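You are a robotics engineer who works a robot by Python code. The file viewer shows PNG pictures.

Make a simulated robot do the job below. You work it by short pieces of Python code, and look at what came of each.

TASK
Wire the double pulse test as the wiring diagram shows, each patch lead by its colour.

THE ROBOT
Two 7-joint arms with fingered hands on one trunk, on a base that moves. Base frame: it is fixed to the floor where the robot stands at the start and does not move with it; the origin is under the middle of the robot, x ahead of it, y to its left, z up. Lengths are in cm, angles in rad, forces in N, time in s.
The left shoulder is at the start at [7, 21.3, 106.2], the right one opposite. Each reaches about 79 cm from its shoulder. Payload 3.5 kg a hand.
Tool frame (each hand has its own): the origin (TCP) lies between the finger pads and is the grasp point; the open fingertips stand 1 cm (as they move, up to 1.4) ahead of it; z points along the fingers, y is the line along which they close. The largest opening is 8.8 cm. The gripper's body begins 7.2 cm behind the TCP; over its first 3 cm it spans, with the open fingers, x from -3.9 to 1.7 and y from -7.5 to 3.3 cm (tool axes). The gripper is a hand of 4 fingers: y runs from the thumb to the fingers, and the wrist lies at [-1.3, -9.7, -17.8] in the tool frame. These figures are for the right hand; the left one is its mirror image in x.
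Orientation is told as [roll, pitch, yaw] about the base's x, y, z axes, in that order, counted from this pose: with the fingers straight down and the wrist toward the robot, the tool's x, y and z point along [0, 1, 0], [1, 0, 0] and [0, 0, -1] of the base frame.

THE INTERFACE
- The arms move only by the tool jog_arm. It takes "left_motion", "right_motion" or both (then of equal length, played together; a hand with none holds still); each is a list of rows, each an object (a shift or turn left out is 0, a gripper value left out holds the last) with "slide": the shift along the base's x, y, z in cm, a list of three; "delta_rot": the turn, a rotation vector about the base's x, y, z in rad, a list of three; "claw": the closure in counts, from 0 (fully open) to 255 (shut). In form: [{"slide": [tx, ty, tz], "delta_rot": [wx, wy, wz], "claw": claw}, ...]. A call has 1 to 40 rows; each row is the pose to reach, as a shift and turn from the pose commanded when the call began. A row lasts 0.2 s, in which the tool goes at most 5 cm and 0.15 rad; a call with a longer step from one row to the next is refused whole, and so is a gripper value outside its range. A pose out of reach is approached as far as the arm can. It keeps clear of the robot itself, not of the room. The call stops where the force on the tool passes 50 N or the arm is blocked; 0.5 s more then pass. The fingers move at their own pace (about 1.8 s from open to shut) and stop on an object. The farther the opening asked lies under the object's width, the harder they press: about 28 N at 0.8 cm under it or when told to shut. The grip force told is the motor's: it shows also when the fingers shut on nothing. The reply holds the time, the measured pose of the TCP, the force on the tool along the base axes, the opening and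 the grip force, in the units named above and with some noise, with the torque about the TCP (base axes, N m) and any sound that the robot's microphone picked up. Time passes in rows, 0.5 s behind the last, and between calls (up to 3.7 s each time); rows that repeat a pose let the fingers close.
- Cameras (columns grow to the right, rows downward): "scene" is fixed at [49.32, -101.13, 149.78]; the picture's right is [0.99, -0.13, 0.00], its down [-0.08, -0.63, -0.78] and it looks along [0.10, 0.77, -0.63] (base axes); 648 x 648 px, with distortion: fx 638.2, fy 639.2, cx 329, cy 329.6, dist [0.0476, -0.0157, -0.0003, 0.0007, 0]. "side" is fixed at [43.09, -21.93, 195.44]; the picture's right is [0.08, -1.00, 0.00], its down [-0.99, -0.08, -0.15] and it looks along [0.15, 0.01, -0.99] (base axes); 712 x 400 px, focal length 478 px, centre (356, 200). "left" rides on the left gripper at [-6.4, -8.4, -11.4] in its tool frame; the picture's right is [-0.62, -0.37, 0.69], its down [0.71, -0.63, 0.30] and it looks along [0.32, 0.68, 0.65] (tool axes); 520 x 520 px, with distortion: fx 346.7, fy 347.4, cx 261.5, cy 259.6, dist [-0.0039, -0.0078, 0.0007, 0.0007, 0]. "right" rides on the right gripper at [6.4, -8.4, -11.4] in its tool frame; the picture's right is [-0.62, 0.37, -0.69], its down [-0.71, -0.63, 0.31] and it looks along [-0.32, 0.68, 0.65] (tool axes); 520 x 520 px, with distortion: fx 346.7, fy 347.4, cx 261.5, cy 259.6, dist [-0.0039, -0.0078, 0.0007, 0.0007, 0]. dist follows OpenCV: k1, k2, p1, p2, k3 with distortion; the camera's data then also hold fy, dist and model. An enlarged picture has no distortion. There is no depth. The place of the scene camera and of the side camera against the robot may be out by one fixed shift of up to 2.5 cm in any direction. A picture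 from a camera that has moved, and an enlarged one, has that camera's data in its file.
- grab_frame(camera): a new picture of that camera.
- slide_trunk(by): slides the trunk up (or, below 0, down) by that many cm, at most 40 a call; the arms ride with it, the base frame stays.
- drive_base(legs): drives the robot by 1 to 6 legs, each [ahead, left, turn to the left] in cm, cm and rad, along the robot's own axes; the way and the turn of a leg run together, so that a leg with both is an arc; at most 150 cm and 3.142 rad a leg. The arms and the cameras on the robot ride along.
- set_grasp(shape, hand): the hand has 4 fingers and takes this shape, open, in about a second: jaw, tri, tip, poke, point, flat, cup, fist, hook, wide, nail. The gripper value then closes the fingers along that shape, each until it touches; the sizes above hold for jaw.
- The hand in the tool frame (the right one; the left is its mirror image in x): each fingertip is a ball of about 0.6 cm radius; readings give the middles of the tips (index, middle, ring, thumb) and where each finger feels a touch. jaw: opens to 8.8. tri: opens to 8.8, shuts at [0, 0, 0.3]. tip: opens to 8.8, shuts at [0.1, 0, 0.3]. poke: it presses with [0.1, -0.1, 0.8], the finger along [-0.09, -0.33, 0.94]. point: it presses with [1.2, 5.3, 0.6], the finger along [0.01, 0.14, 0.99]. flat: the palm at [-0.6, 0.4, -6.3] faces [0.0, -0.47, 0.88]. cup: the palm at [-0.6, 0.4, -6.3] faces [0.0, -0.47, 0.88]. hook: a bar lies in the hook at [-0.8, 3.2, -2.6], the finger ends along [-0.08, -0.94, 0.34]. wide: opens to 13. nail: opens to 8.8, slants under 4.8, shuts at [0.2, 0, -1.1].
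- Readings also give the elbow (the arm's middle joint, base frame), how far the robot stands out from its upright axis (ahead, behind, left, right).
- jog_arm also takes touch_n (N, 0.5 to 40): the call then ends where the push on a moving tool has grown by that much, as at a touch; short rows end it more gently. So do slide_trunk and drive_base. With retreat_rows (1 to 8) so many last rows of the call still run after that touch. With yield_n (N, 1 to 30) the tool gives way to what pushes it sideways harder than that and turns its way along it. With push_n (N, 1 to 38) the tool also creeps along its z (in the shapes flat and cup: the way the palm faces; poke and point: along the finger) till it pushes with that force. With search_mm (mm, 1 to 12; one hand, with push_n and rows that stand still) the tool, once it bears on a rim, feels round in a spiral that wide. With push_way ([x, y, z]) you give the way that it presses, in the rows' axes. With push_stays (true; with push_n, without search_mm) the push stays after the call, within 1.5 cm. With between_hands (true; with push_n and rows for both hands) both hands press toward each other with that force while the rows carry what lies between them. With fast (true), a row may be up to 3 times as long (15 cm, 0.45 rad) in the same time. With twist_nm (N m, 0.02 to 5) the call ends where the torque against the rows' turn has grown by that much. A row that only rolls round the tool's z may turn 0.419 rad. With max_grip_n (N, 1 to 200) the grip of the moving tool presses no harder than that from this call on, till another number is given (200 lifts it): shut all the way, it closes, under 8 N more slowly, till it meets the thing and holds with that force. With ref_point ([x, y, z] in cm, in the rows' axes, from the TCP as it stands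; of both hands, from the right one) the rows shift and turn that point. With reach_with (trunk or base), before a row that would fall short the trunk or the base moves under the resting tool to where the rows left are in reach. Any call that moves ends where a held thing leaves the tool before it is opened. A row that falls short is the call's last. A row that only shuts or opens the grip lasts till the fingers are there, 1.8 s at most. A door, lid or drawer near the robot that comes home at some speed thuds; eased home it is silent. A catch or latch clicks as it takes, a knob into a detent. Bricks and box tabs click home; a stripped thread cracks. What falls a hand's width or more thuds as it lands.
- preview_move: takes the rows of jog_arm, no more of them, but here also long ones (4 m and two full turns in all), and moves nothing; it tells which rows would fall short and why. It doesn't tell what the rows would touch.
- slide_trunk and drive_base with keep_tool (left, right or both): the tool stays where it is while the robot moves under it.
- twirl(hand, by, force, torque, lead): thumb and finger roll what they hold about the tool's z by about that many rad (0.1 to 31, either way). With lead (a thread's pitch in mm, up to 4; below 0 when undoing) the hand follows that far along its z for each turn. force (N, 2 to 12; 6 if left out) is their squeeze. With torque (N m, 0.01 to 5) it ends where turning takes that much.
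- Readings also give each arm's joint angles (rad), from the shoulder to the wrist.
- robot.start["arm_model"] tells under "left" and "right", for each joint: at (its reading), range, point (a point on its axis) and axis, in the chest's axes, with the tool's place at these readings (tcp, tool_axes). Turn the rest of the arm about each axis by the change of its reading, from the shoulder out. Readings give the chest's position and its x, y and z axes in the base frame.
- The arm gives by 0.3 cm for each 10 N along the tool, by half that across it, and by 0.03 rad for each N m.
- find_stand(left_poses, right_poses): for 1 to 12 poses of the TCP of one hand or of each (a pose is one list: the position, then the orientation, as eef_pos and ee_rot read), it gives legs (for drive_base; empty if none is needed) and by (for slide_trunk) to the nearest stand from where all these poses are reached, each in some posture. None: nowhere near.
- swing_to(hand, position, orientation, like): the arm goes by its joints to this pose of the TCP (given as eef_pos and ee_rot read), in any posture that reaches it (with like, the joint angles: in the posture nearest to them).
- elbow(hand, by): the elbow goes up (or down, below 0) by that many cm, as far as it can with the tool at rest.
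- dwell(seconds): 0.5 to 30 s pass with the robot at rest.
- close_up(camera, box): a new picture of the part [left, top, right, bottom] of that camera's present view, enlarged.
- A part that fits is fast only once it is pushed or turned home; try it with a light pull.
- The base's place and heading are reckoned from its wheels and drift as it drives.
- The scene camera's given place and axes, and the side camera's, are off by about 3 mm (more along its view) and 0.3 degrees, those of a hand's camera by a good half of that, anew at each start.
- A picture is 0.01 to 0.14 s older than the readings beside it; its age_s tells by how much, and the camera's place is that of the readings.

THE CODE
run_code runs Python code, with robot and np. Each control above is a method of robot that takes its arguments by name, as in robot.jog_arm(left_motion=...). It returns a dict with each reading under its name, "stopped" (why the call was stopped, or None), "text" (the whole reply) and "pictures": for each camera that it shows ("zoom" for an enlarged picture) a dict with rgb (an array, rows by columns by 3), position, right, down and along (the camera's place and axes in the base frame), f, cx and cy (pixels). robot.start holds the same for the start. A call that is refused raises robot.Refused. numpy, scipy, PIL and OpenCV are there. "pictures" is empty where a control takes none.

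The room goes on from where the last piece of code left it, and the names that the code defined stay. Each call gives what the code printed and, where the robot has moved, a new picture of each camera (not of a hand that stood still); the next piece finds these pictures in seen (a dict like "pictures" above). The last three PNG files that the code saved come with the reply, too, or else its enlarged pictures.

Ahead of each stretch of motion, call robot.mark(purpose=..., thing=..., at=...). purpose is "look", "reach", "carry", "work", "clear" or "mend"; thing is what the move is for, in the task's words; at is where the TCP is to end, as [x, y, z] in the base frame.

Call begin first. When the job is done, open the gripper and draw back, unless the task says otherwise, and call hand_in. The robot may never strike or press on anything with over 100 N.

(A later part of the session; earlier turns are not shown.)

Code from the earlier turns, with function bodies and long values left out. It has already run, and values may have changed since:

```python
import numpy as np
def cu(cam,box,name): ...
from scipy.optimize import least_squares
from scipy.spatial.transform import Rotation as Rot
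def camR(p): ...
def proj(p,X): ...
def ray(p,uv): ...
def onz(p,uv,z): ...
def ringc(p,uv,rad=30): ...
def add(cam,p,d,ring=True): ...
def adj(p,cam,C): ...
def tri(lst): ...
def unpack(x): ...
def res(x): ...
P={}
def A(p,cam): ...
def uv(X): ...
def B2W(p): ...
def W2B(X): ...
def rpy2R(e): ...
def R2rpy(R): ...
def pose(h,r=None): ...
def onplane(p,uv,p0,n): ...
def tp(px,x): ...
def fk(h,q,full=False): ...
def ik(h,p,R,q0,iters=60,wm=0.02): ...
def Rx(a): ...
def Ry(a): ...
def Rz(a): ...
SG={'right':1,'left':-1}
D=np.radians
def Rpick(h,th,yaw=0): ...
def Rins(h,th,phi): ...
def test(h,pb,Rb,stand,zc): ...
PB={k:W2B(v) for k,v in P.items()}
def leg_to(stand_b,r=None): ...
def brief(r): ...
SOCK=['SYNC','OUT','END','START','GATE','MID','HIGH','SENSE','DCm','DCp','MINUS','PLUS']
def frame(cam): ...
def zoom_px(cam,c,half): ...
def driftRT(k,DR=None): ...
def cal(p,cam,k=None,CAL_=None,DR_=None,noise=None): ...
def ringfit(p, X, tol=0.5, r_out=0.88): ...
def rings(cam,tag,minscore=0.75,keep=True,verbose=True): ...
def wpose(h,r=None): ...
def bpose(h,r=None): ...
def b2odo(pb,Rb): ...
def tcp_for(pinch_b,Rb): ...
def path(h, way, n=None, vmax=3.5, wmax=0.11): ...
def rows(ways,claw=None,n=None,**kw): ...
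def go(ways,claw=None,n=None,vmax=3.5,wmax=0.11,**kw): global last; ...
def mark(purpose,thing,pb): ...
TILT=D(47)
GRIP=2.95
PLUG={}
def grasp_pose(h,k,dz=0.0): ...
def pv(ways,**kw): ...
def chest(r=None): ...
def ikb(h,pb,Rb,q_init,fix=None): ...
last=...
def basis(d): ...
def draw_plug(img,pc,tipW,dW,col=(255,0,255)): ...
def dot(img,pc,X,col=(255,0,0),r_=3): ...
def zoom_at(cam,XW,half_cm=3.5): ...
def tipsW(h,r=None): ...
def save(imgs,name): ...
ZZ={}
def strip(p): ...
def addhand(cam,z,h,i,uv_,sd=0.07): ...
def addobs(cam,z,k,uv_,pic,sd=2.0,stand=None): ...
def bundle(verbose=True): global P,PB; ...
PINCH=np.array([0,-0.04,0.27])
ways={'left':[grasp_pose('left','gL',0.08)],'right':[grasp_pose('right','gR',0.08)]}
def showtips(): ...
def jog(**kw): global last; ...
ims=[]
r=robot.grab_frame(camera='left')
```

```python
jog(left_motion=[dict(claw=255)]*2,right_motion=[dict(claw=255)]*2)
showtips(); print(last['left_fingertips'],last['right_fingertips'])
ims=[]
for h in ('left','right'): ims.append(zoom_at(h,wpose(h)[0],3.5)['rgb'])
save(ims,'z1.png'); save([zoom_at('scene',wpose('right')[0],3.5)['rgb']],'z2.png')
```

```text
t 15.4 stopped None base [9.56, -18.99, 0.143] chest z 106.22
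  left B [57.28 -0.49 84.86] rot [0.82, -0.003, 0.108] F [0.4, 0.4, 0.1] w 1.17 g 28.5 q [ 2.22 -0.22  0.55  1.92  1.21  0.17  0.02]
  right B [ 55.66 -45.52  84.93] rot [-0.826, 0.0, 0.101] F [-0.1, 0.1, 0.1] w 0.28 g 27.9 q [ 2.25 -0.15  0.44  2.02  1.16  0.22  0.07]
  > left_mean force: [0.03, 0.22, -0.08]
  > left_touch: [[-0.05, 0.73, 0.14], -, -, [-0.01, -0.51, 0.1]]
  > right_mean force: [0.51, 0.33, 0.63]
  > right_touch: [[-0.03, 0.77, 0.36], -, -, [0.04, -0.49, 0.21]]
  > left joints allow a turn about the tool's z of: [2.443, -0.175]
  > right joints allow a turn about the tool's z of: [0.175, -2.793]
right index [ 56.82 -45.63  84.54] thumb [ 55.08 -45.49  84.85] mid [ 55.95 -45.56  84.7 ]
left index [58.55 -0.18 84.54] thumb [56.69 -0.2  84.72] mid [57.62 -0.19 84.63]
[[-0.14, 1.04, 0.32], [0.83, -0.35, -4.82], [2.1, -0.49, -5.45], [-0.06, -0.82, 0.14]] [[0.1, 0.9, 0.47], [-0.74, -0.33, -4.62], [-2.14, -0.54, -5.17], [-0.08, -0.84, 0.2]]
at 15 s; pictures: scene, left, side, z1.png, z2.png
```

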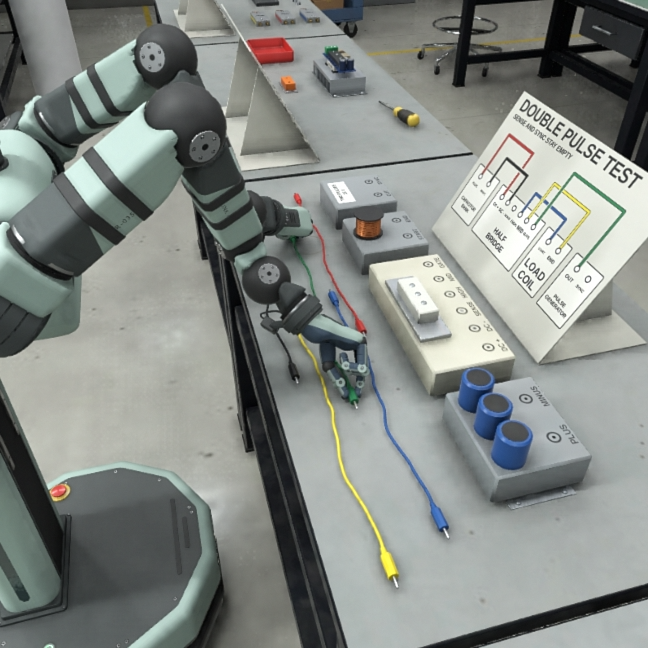

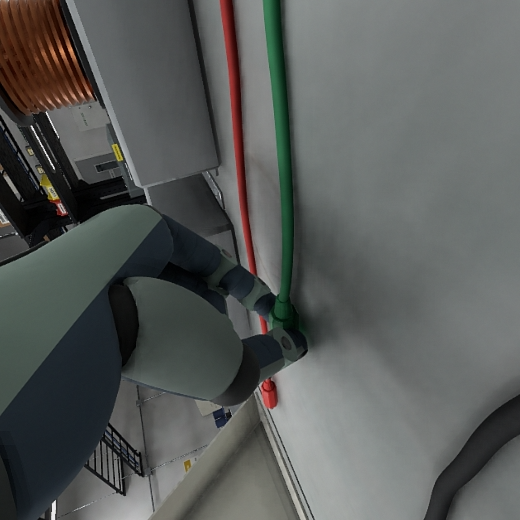

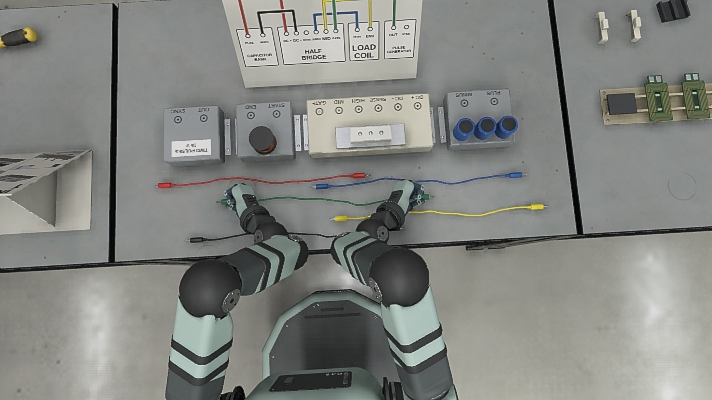

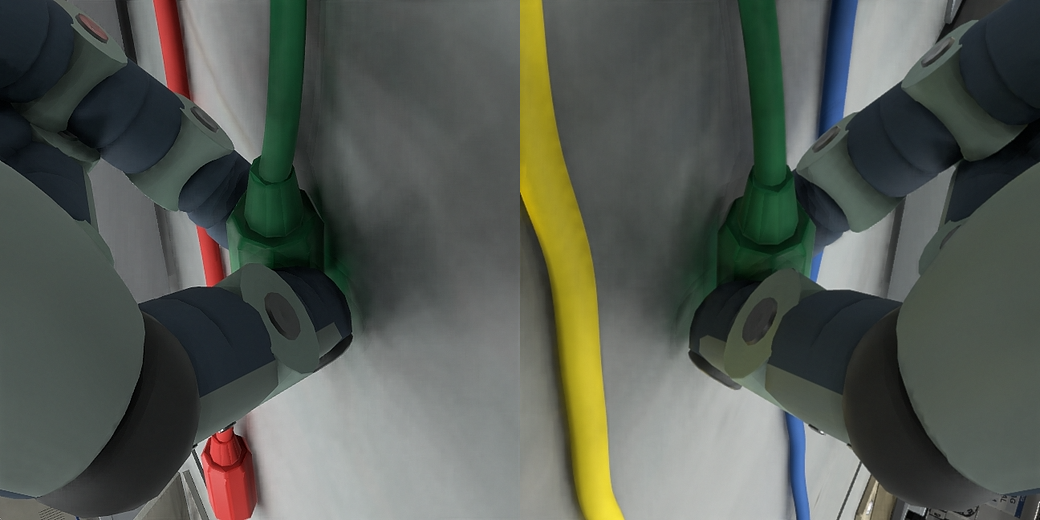

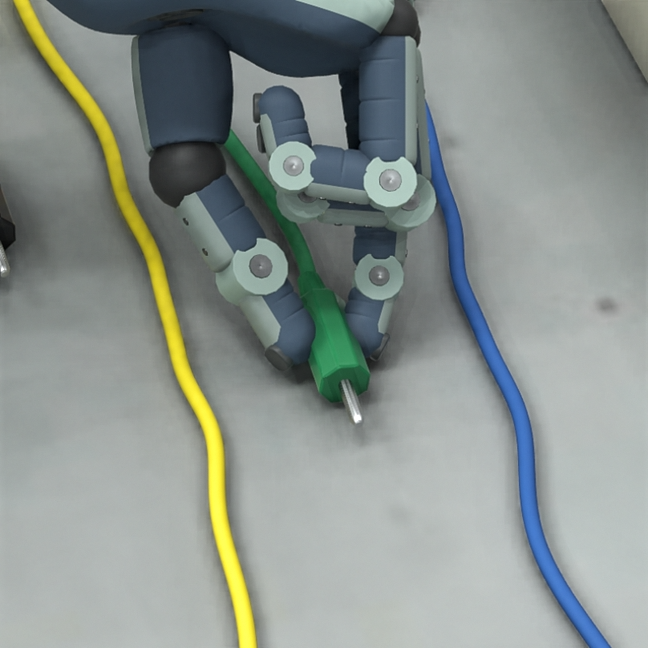

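```python
REF={h:zoom_at(h,wpose(h)[0],3.5) for h in SG}
def inhand0(h,k):
    p,R=bpose(h); t,d=PLUG[k]; return R.T@(t-p),R.T@d
IH={'left':inhand0('left','gL'),'right':inhand0('right','gR')}; print(IH)
pl,Rl=bpose('left'); pr,Rr=bpose('right')
ways={'left':[(pl+[0,-0.7,4],Rl),(np.array([61,0,102.]),Rpick('left',D(5)))],
      'right':[(pr+[0,0.7,4],Rr),(np.array([61,-35,102.]),Rpick('right',D(5)))]}
n,t=pv(ways); print(n,t)
mark('carry','green patch lead',PB['GATE']+[0,0,2])
if not any('short' in l for l in t): go(ways)
def plugW(h):
    p,R=wpose(h); return p+R@IH[h][0],R@IH[h][1]
def view(cam,h,half=3.5,draw=True):
    t,d=plugW(h); z=zoom_at(cam,t-2.5*d,half); im=z['rgb'].copy()
    if draw: draw_plug(im,cal(z,cam),t,d)
    ZZ[cam,h]=z; return im
save([view('left','left'),view('right','right')],'z1.png'); save([view('scene','left'),view('scene','right')],'z2.png'); save([view('side','left'),view('side','right')],'z3.png')
```

```text
{'left': (array([ 2.0761453 , -0.00690533,  2.50674879]), array([0.6822129 , 0.00267436, 0.73114869])), 'right': (array([-2.08759022, -0.10947245,  2.60962421]), array([-0.67782086, -0.00189557,  0.73522465]))}
12 ['every row is in reach']
t 18.3 stopped None base [9.56, -18.98, 0.143] chest z 106.24
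  left B [ 6.0810e+01 -4.0000e-02  1.0205e+02] rot [0.08, 0.0, 0.138] F [-0.3, -0.6, -0.6] w 1.14 g 28.4 q [ 2.65  0.46  0.69  1.82  0.9  -0.2  -0.36]
  right B [ 60.84 -35.17 102.09] rot [-0.087, -0.001, 0.136] F [0.6, 0.4, -0.1] w 0.31 g 28.4 q [ 2.64  0.31  0.71  1.79  0.87 -0.23 -0.24]
  > left_touch: [[-0.07, 0.63, 0.15], -, -, [0.01, -0.47, 0.11]]
  > right_touch: [[0.0, 0.69, 0.36], -, -, [0.27, -0.51, 0.18]]
  > left joints allow a turn about the tool's z of: [2.443, -1.396]
  > right joints allow a turn about the tool's z of: [1.222, -2.618]
at 19 s; pictures: scene, right, left, side, z1.png, z2.png, z3.png
```

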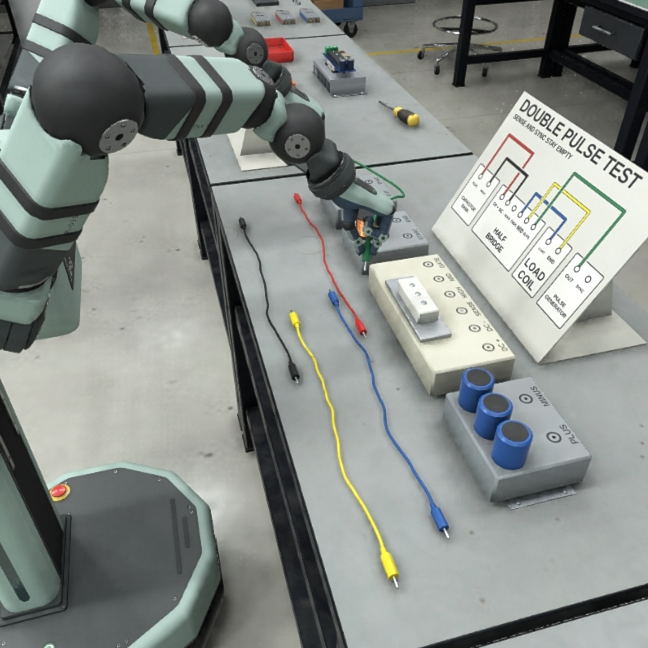

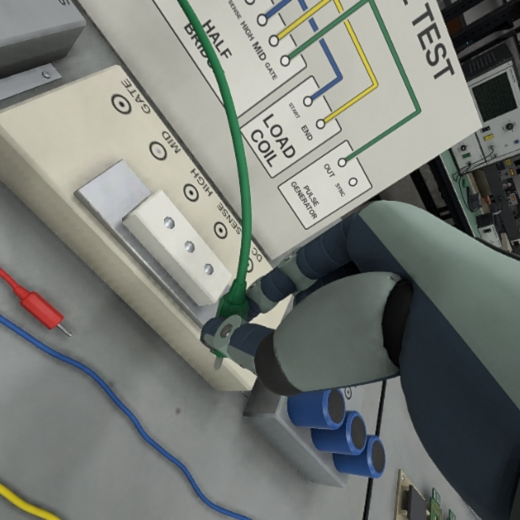

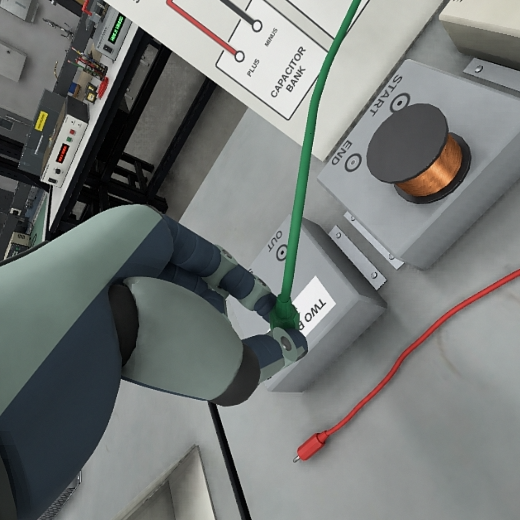

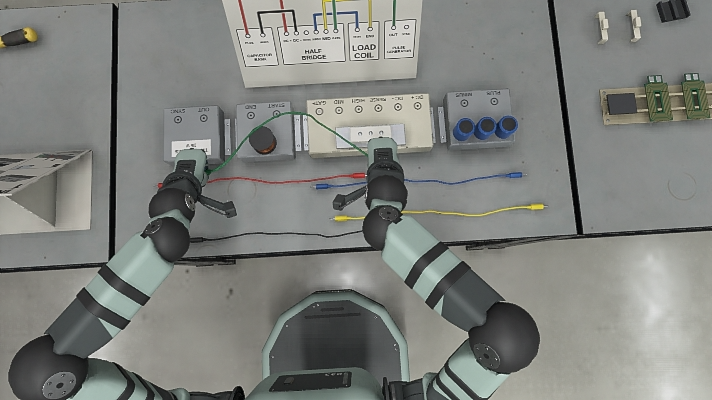

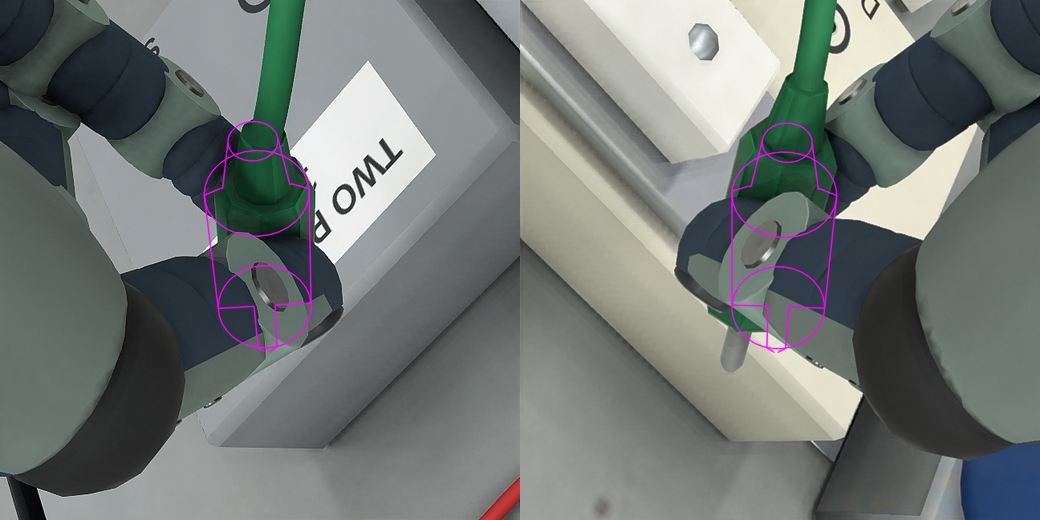

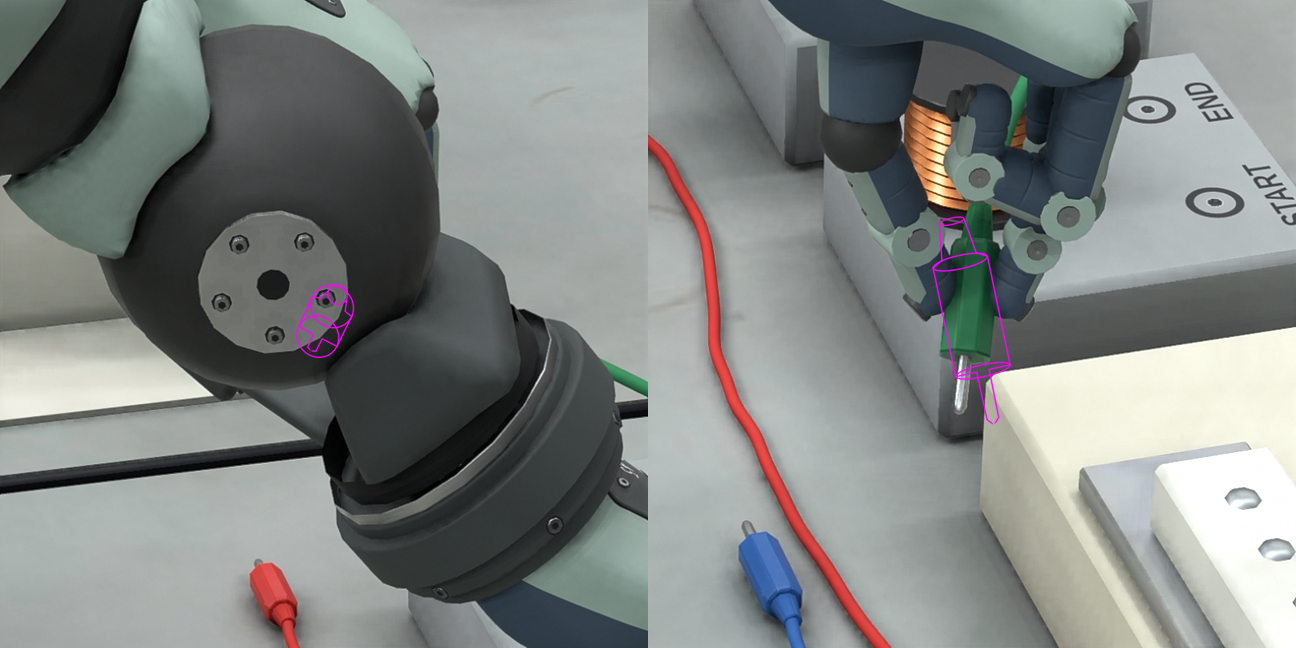

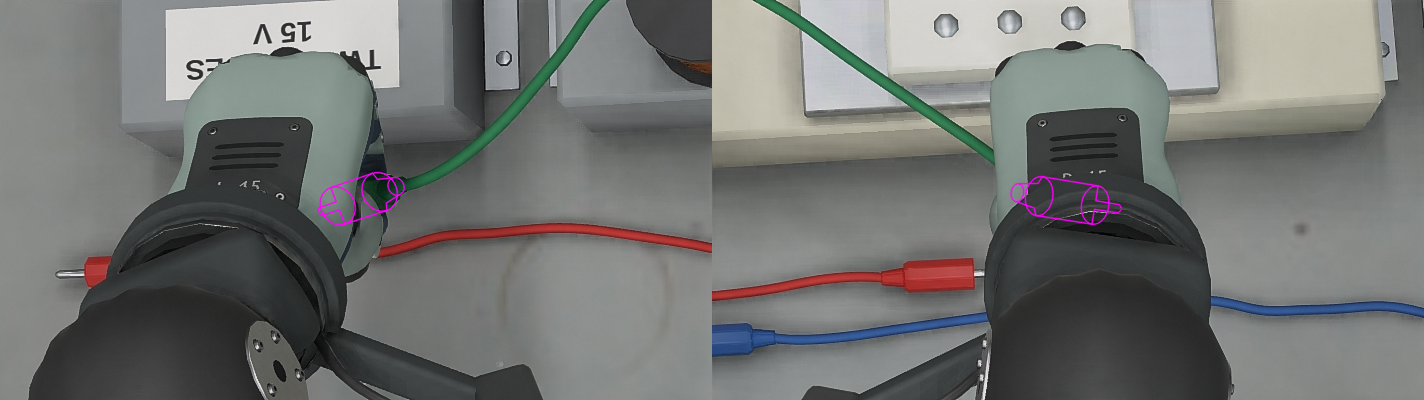

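```python
def touches(h,r=None):
    r=r or last; t=r.get(h+'_touch')
    if t is None: return None
    return [np.array(x,float) if isinstance(x,(list,tuple,np.ndarray)) else None for x in t]
print(last.get('left_touch'),last['left_fingertips'],last['right_fingertips'])
def fit_plug(h,ob,use_prior=True):
    # ob: (camera, picture, distance from the tip, pixel, sd)
    p,R=wpose(h); t0,d0=IH[h]; a,b=basis(d0)
    T=touches(h); c=(T[0]+T[3])/2 if T and T[0] is not None and T[3] is not None else PINCH
    def un(x): d=d0+x[3]*a+x[4]*b; return x[:3],d/np.linalg.norm(d)
    def f(x):
        t,d=un(x); r=[]
        for cam,z,l,uv_,sd in ob: r+=list((proj(cal(z,cam),p+R@(t-l*d))-np.array(uv_))/sd)
        l=(t-c)@d; r+=list((t-l*d-c)/0.12)+[(l-GRIP)/0.25]+list(x[3:]/0.5)
        return np.array(r)
    s=least_squares(f,np.r_[t0,0,0]); t,d=un(s.x); IH[h]=(t,d)
    cov=np.linalg.inv(s.jac.T@s.jac)
    print(h,'tip',np.round(t,2),'d',np.round(d,3),'l',round((t-c)@d,2),'sd',np.round(np.sqrt(np.diag(cov)),2),'res',np.round(s.fun,1))
fit_plug('right',[('right',ZZ['right','right'],0.15,(213,360),2),('right',ZZ['right','right'],5.0,(289,85),3),('scene',ZZ['scene','right'],0.15,(312,409),1.5),('scene',ZZ['scene','right'],1.3,(315,355),2),('scene',ZZ['scene','right'],5.0,(332,203),3)])
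fit_plug('left',[('left',ZZ['left','left'],5.0,(262,143),3),('side',ZZ['side','left'],5.0,(402,187),3)])
save([view('left','left'),view('right','right')],'z1.png'); save([view('scene','right')],'z2.png')
z=zoom_at('scene',B2W([65,-18,103]),16); save([z['rgb']],'z3.png')
```

```text
[[-0.07, 0.63, 0.15], None, None, [0.01, -0.47, 0.11]] [[-0.15, 0.82, 0.22], [0.75, -0.15, -4.89], [2.05, -0.38, -5.49], [-0.06, -0.82, 0.14]] [[0.1, 0.9, 0.47], [-0.67, -0.14, -4.88], [-2.06, -0.36, -5.51], [0.26, -0.76, 0.19]]
right tip [-1.49 -0.8   2.52] d [-0.597 -0.292  0.747] l 2.92 sd [0.03 0.02 0.03 0.01 0.01] res [ 0.6 -0.8  0.4  0.4 -0.9 -1.9  0.2  2.  -0.3  1.8  0.9 -0.3  0.6 -0.1
 -0.6  0.2]
left tip [2.21 0.43 2.17] d [0.733 0.117 0.67 ] l 3.05 sd [0.28 0.33 0.23 0.06 0.08] res [ 0.1 -0.5 -1.   0.8 -0.  -0.   0.   0.4 -0.3 -0.1]
at 19 s; pictures: z1.png, z2.png, z3.png
```

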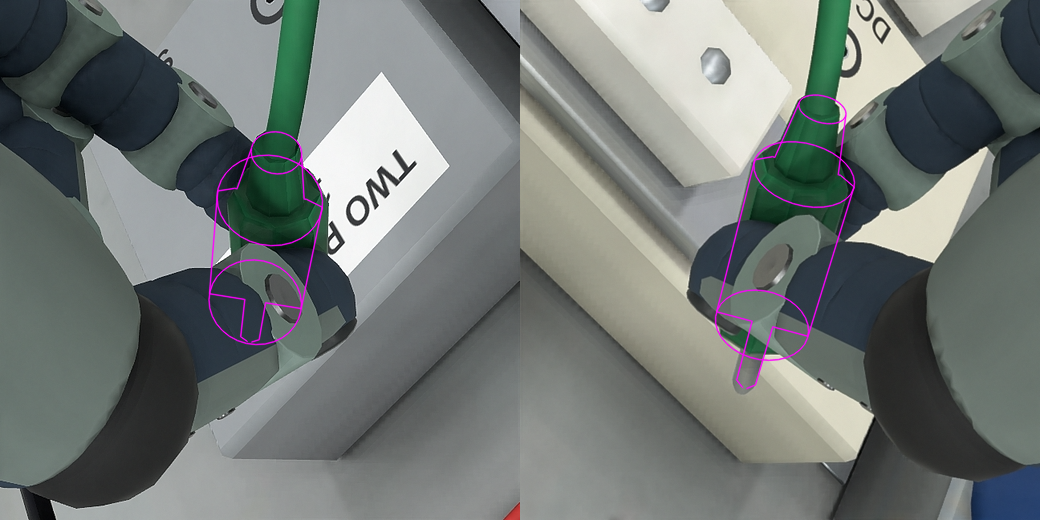

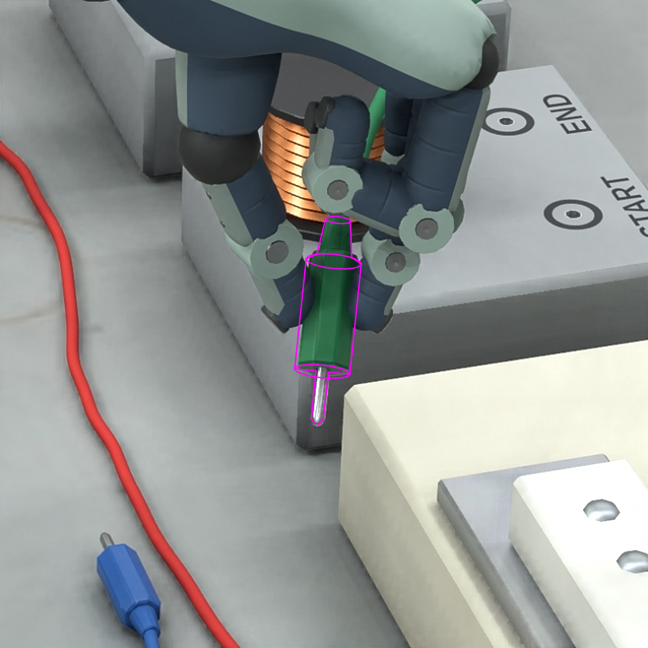

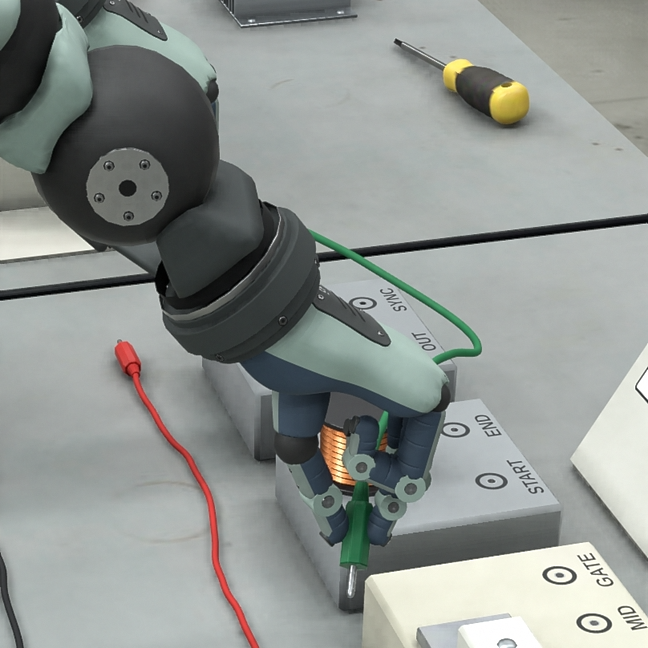

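```python
def align(a,b):
    v=np.cross(a,b); s=np.linalg.norm(v); return Rot.from_rotvec(v/max(s,1e-9)*np.arctan2(s,a@b)).as_matrix()
DOWN=np.array([0,0,-1.])
def ins_pose(h,k,hgt,phi=None,R=None):
    t,d=IH[h]
    if R is None: R=Rins(h,TILT,D(phi)) if phi is not None else bpose(h)[1]
    R=align(R@d,DOWN)@R
    return PB[k]+np.array([0,0,hgt])-R@t,R
IH['left']=(np.array([2.15,0.2,2.3]),np.array([0.71,0.06,0.70])/np.linalg.norm([0.71,0.06,0.70]))
def above(pR,du,dz): return (pR[0]+np.array([du,0,dz]),pR[1])
a=ins_pose('left','OUT',2.0,75); b=ins_pose('right','GATE',1.0,75)
ways={'left':[above(a,-2,5),a],'right':[above(b,-2,5),b]}
n,t=pv(ways,vmax=3); print(n,t)
if not any('short' in l for l in t): go(ways,vmax=3)
save([view('left','left'),view('right','right')],'z1.png'); save([view('scene','left'),view('scene','right')],'z2.png'); save([view('side','left'),view('side','right')],'z3.png')
```

```text
15 ['every row is in reach']
t 20.9 stopped stopped in row 8 (right hand): the held thing left the tool; the commanded pose is now the measured one base [9.56, -18.99, 0.143] chest z 106.37
  left B [ 67.64   2.76 101.7 ] rot [-0.498, 0.009, 0.323] F [-0.6, 0.2, 0.6] w 1.14 g 27.9 q [ 2.44  0.75  0.72  1.58  0.6  -0.27 -0.25]
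  right B [ 67.76 -27.44 101.35] rot [0.41, -0.225, -0.004] F [0.4, 0.0, 0.7] w 0.03 g 7.0 q [2.42 0.39 0.8  1.75 0.58 0.15 0.04]
  > left_touch: [[-0.05, 0.7, 0.18], -, -, [0.11, -0.47, 0.07]]
  > left joints allow a turn about the tool's z of: [1.571, -1.222]
  > right joints allow a turn about the tool's z of: [1.396, -2.443]
  > heard: thud
  > stopped in row 8 (right hand): the held thing left the tool; the commanded pose is now the measured one
at 24 s; pictures: scene, right, left, side, z1.png, z2.png, z3.png
```

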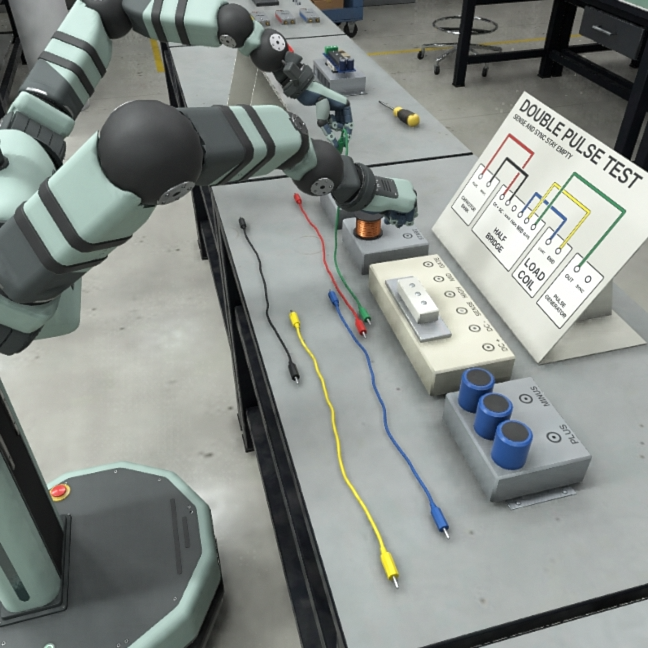

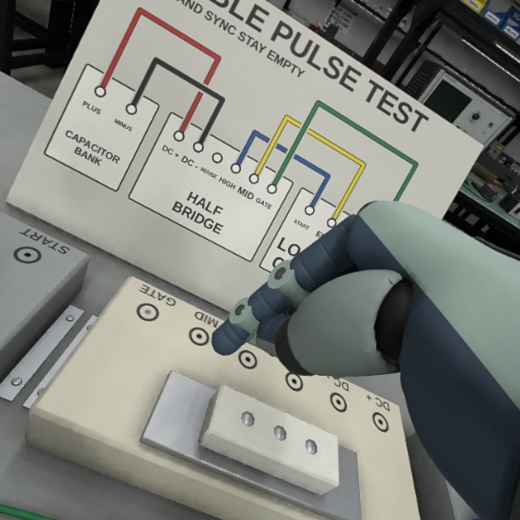

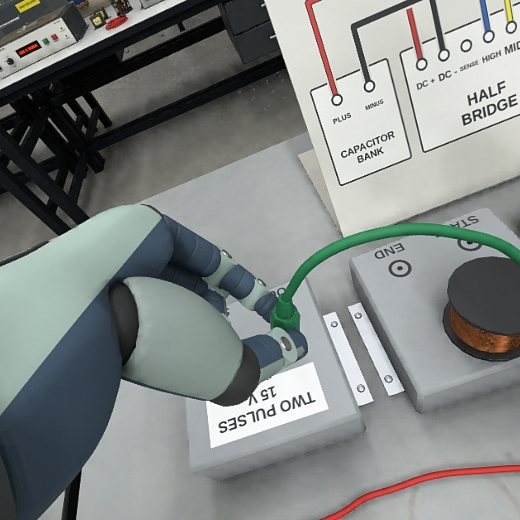

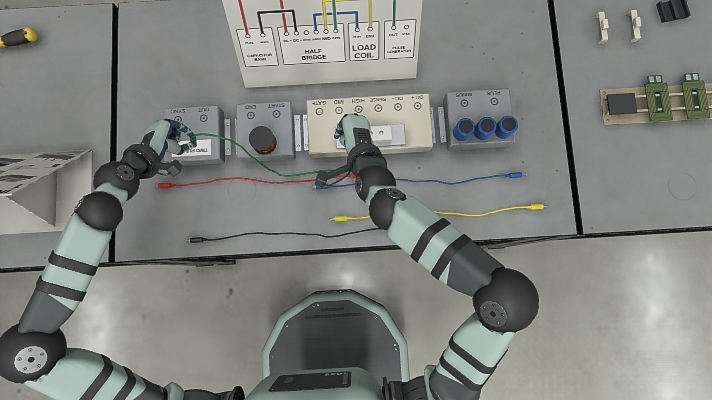

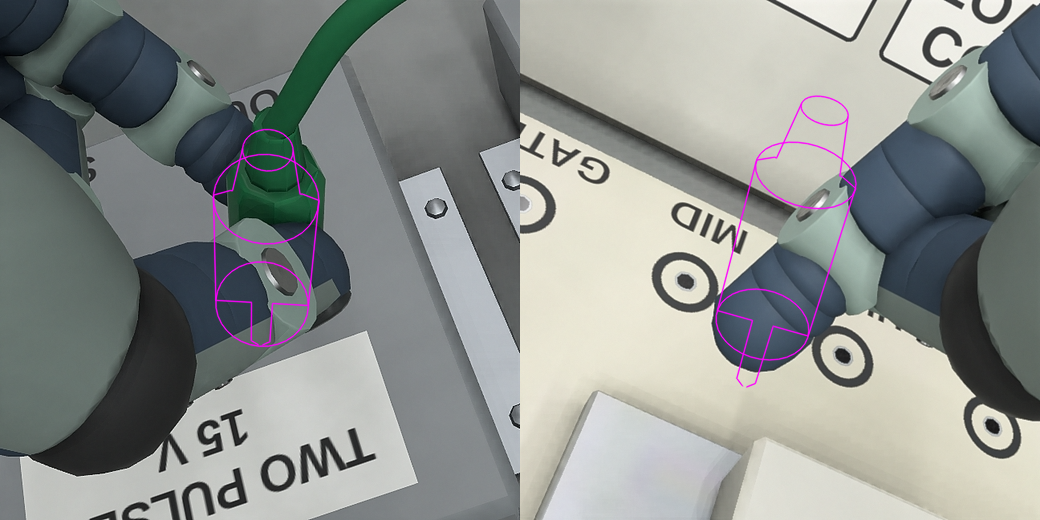

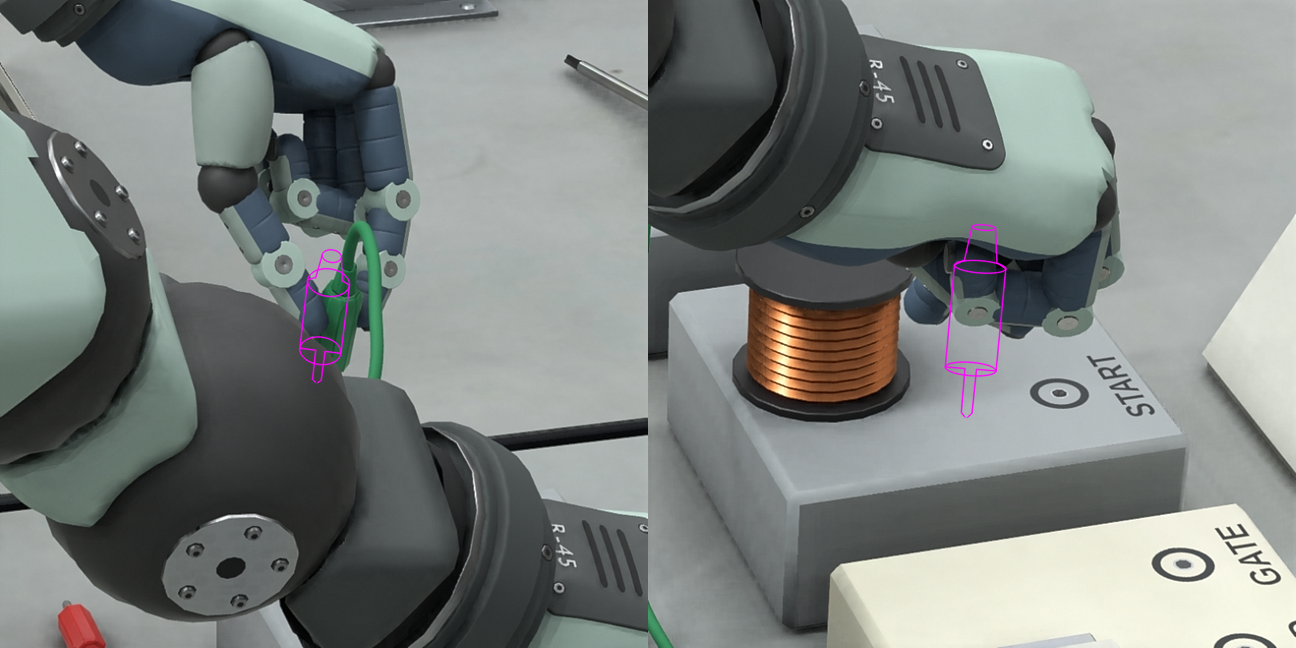

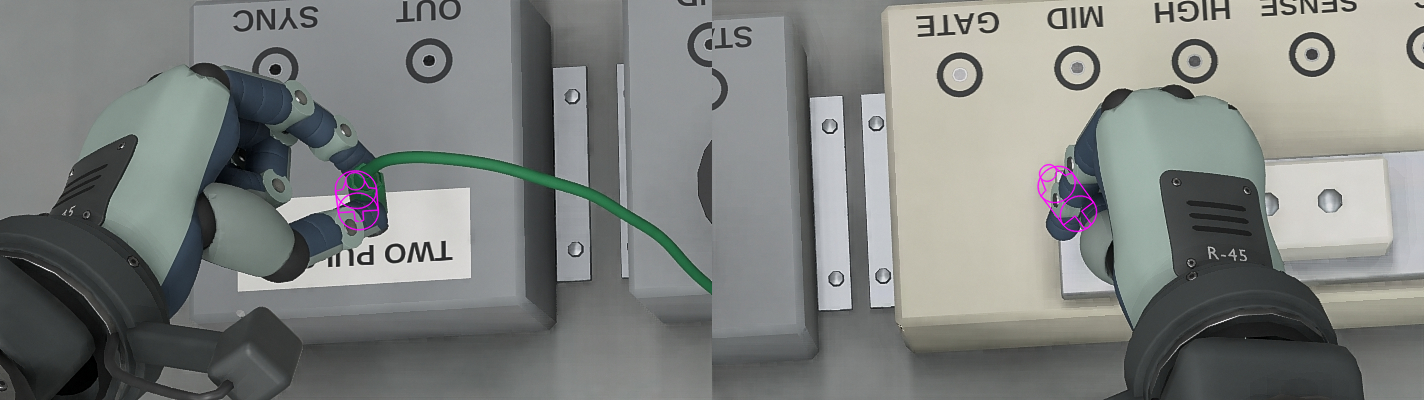

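```python
print(last['left_fingertips'],last['right_fingertips'])
z=zoom_at('scene',B2W([63,-25,85]),8); ZZ['a']=z; save([z['rgb']],'z1.png')
z=zoom_at('side',B2W([64,-15,88]),10); ZZ['b']=z; save([z['rgb']],'z2.png')
for h in SG:
    f=frame(h); p,R=pose(h); print(h,np.round((f['position']-p)@R,2))
rings('right','3'); rings('left','3')
save([frame('left')['rgb'],frame('right')['rgb']],'z3.png')
```

```text
[[-0.15, 0.82, 0.22], [0.75, -0.15, -4.89], [2.05, -0.38, -5.49], [-0.06, -0.82, 0.14]] [[0.32, -0.75, -0.05], [-0.68, -0.3, -3.96], [-2.09, -0.57, -4.75], [-0.37, 0.36, -0.1]]
right [  6.5   -8.24 -11.23]
left [ -6.42  -7.91 -11.18]
right GATE [-0.16 -0.08] 0.93; MID [-0.15 -0.07] 0.94; HIGH [-0.14 -0.08] 0.93; SENSE [-0.13 -0.07] 0.85; DCm [-0.11 -0.06] 0.93; DCp [-0.09 -0.06] 0.94
left END [0.09 0.1 ] 0.91
at 24 s; pictures: z1.png, z2.png, z3.png
```

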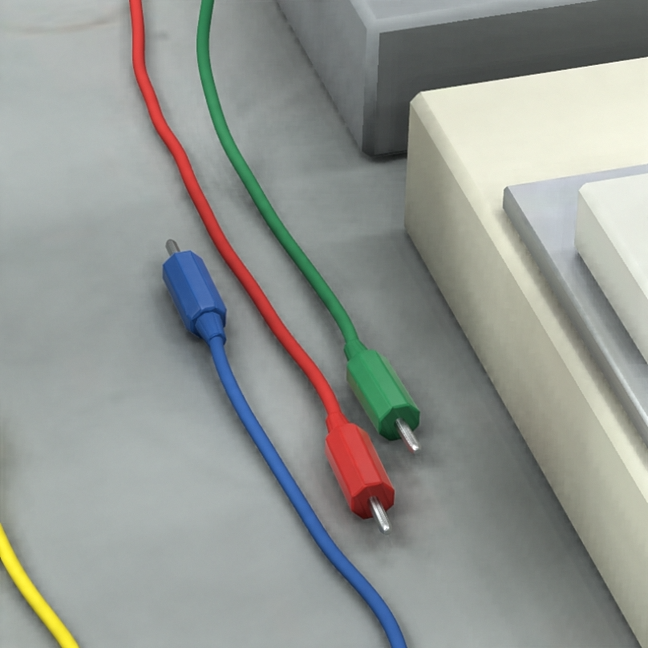

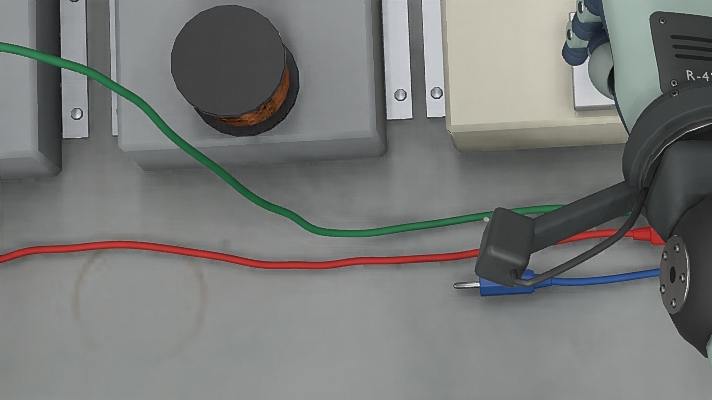

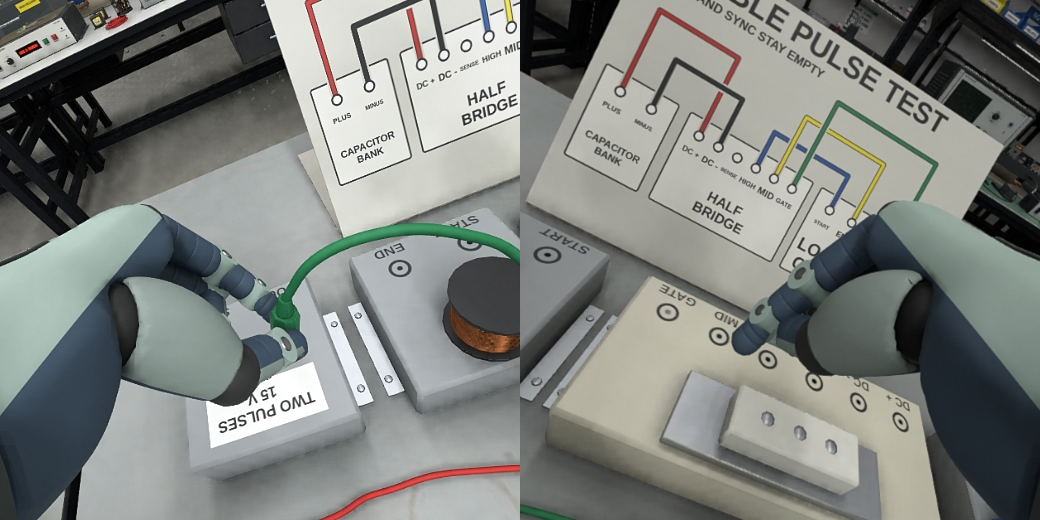

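```python
bundle()
ZP=np.mean([P[k][2] for k in P if k not in SOCK]); S_=cal(ZZ['a'],'scene')
for n,px in dict(gtip=(416,448),gfront=(402,424),grel=(353,345),rtip=(386,528),rrel=(333,414),bLtip=(170,242),bLrel=(215,340)).items(): print(n,np.round(W2B(onz(S_,px,ZP)),2))
for px in [(290,352),(262,300),(215,238),(317,385)]: print('red cord',np.round(W2B(onz(S_,px,ZP-0.42)),2))
for px in [(407,230),(640,625)]: print('box foot',np.round(W2B(onz(S_,px,ZP-0.6)),2))
print('box top',np.round(W2B(onz(S_,(412,100),89.0)),2))
# nominal mounts, so that a hand's pose can be had from its camera
MOUNT={}
for h in SG:
    p,R=pose(h,robot.start); f=robot.start['pictures'][h]; MOUNT[h]=((f['position']-p)@R,camR(f)@R); print(h,np.round(MOUNT[h][0],2),np.round(MOUNT[h][1],3))
for h in SG:
    fs=[frame(h) for i in range(3)]; print([np.round(f['position'],2) for f in fs])
```

```text
cost 16.1 n 91 drift [0.2348 0.1801 0.0009] z sock 89.05 z plug 84.63 hand res [ 0.1 -1.   0.  -0.   0.7 -0.3  0.4 -0.7]
  right [ 1.244e-01 -3.550e-02  4.533e-01 -1.000e-04 -2.200e-03 -9.000e-04]
  left [ 0.1643 -0.0338  0.1411 -0.0033 -0.001   0.0019]
gtip [ 63.87 -30.64  84.63]
gfront [ 63.83 -29.52  84.63]
grel [ 63.63 -25.68  84.63]
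rtip [ 61.99 -33.7   84.63]
rrel [ 62.12 -28.58  84.63]
bLtip [ 59.95 -19.43  84.63]
bLrel [ 59.9  -24.41  84.63]
red cord [ 61.97 -24.99  84.21]
red cord [ 61.92 -22.38  84.21]
red cord [ 61.46 -19.03  84.21]
red cord [ 62.26 -26.68  84.21]
box foot [ 67.2  -19.91  84.03]
box foot [ 67.45 -38.6   84.03]
box top [ 66.99 -20.35  89.  ]
right [  6.52  -8.31 -11.47] [[-0.621  0.368 -0.692]
 [-0.715 -0.629  0.306]
 [-0.323  0.685  0.653]]
left [ -6.39  -8.34 -11.35] [[-0.62  -0.365  0.694]
 [ 0.713 -0.631  0.305]
 [ 0.327  0.684  0.652]]
[array([ 60.05, -16.08, 112.08]), array([ 60.05, -16.08, 112.08]), array([ 60.05, -16.08, 112.08])]
[array([ 59.28,   9.51, 114.66]), array([ 59.28,   9.51, 114.66]), array([ 59.28,   9.51, 114.66])]
at 24 s; pictures: none, as the robot has not moved
```

```python
def pose_from_cam(h):
    f=frame(h); Rm=Rot.from_matrix(camR(f).T@MOUNT[h][1]).as_matrix()
    return f['position']-Rm@MOUNT[h][0],Rm
def sync():
    # after a stop the hand may still settle: take its pose from its camera
    for h in SG:
        p,R=pose_from_cam(h); print(h,'settled by',np.round(p-np.array(last[h+'_eef_pos']),2)); last[h+'_eef_pos']=list(p); last[h+'_ee_rot']=list(R2rpy(R))
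sync()
pl,Rl=bpose('left')
for tgt,Rt in [([58,-12,136],Rpick('left',0)),([58,-12,136],Ry(-0.45)@Rpick('left',0)),([58,-12,135],Ry(-0.6)@Rpick('left',D(10))),([58,-10,135],Ry(-0.8)@Rpick('left',D(10)))]:
    q,e=ikb('left',tgt,Rt,last['left_joint angles']); print(np.round(q,2),round(e,2))
    print(pv({'left':[(np.array(tgt,float),Rt)]}))
```

```text
right settled by [ 0.06  0.01 -0.26]
left settled by [ 0.41 -0.   -0.17]
[ 2.61 -0.2   0.08  0.2   0.   -1.74  0.22] 0.56
(16, ['left hand would fall short: row 15, 16 (row 15: the arm is stretched; short by 0.6 cm and 0.0 rad; the last pose is in reach with the trunk moved by 10.0 cm; with reach_with the robot looks for a place from which the rows are in reach)'])
[ 2.94  0.02  0.9   0.98  1.14 -0.59 -0.57] 0.0
(16, ['every row is in reach'])
[ 2.84  0.09  1.25  1.11  1.41 -0.08 -0.64] 0.0
(16, ['every row is in reach'])
[ 2.77  0.27  1.43  1.43  1.46  0.27 -0.5 ] 0.0
(15, ['every row is in reach'])
at 24 s; pictures: scene, side
```

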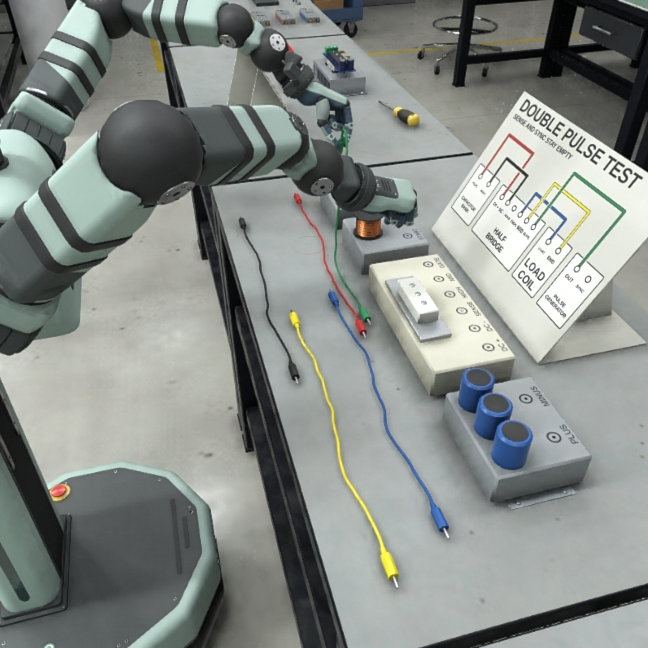

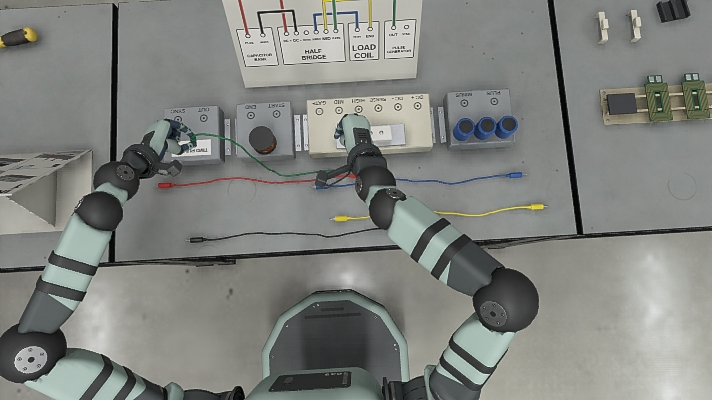

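```python
Rg=Rins('right',D(55),D(75))
ways={'left':[(np.array([63,-5,116.]),Ry(-0.15)@Rpick('left',D(-15))),(np.array([59,-13,135.5]),Ry(-0.45)@Rpick('left',0))],
      'right':[(np.array([60,-36,100.]),Rg),(np.array([57,-32,96.]),Rg)]}
n,t=pv(ways,vmax=2.8); print(n,t)
mark('mend','green patch lead',[59,-13,135.5])
if not any('short' in l for l in t): go(ways,dict(right=150),vmax=2.8,max_grip_n=15)
print(last['left_fingertips'],last['right_fingertips'])
save([view('left','left',draw=True)],'z1.png')
z=zoom_at('scene',B2W([59,-20,92]),10); ZZ['a']=z; save([z['rgb']],'z2.png')
```

```text
19 ['every row is in reach']
t 28.7 stopped None base [9.56, -18.98, 0.143] chest z 106.37
  left B [ 58.55 -13.33 135.37] rot [-0.003, -0.451, 0.143] F [-0.3, 0.2, -0.6] w 1.09 g 15.0 q [ 2.98 -0.01  0.79  1.04  1.01 -0.65 -0.45]
  right B [ 56.8  -32.21  95.98] rot [0.617, -0.003, -0.119] F [-0.6, 0.6, 0.2] w 3.36 g 0.1 q [2.51 0.77 0.74 2.22 0.59 0.27 0.23]
  > left_touch: [[-0.03, 0.74, 0.14], -, -, [-0.09, -0.46, 0.26]]
  > left joints allow a turn about the tool's z of: [1.222, -0.349]
  > right joints allow a turn about the tool's z of: [3.665, -4.189]
[[-0.13, 0.98, 0.29], [0.75, -0.15, -4.89], [2.04, -0.31, -5.52], [-0.16, -0.94, 0.16]] [[0.13, 2.32, 0.38], [-0.89, -0.32, -3.97], [-2.09, -0.57, -4.75], [0.0, -2.49, 0.32]]
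at 30 s; pictures: scene, right, left, side, z1.png, z2.png
```

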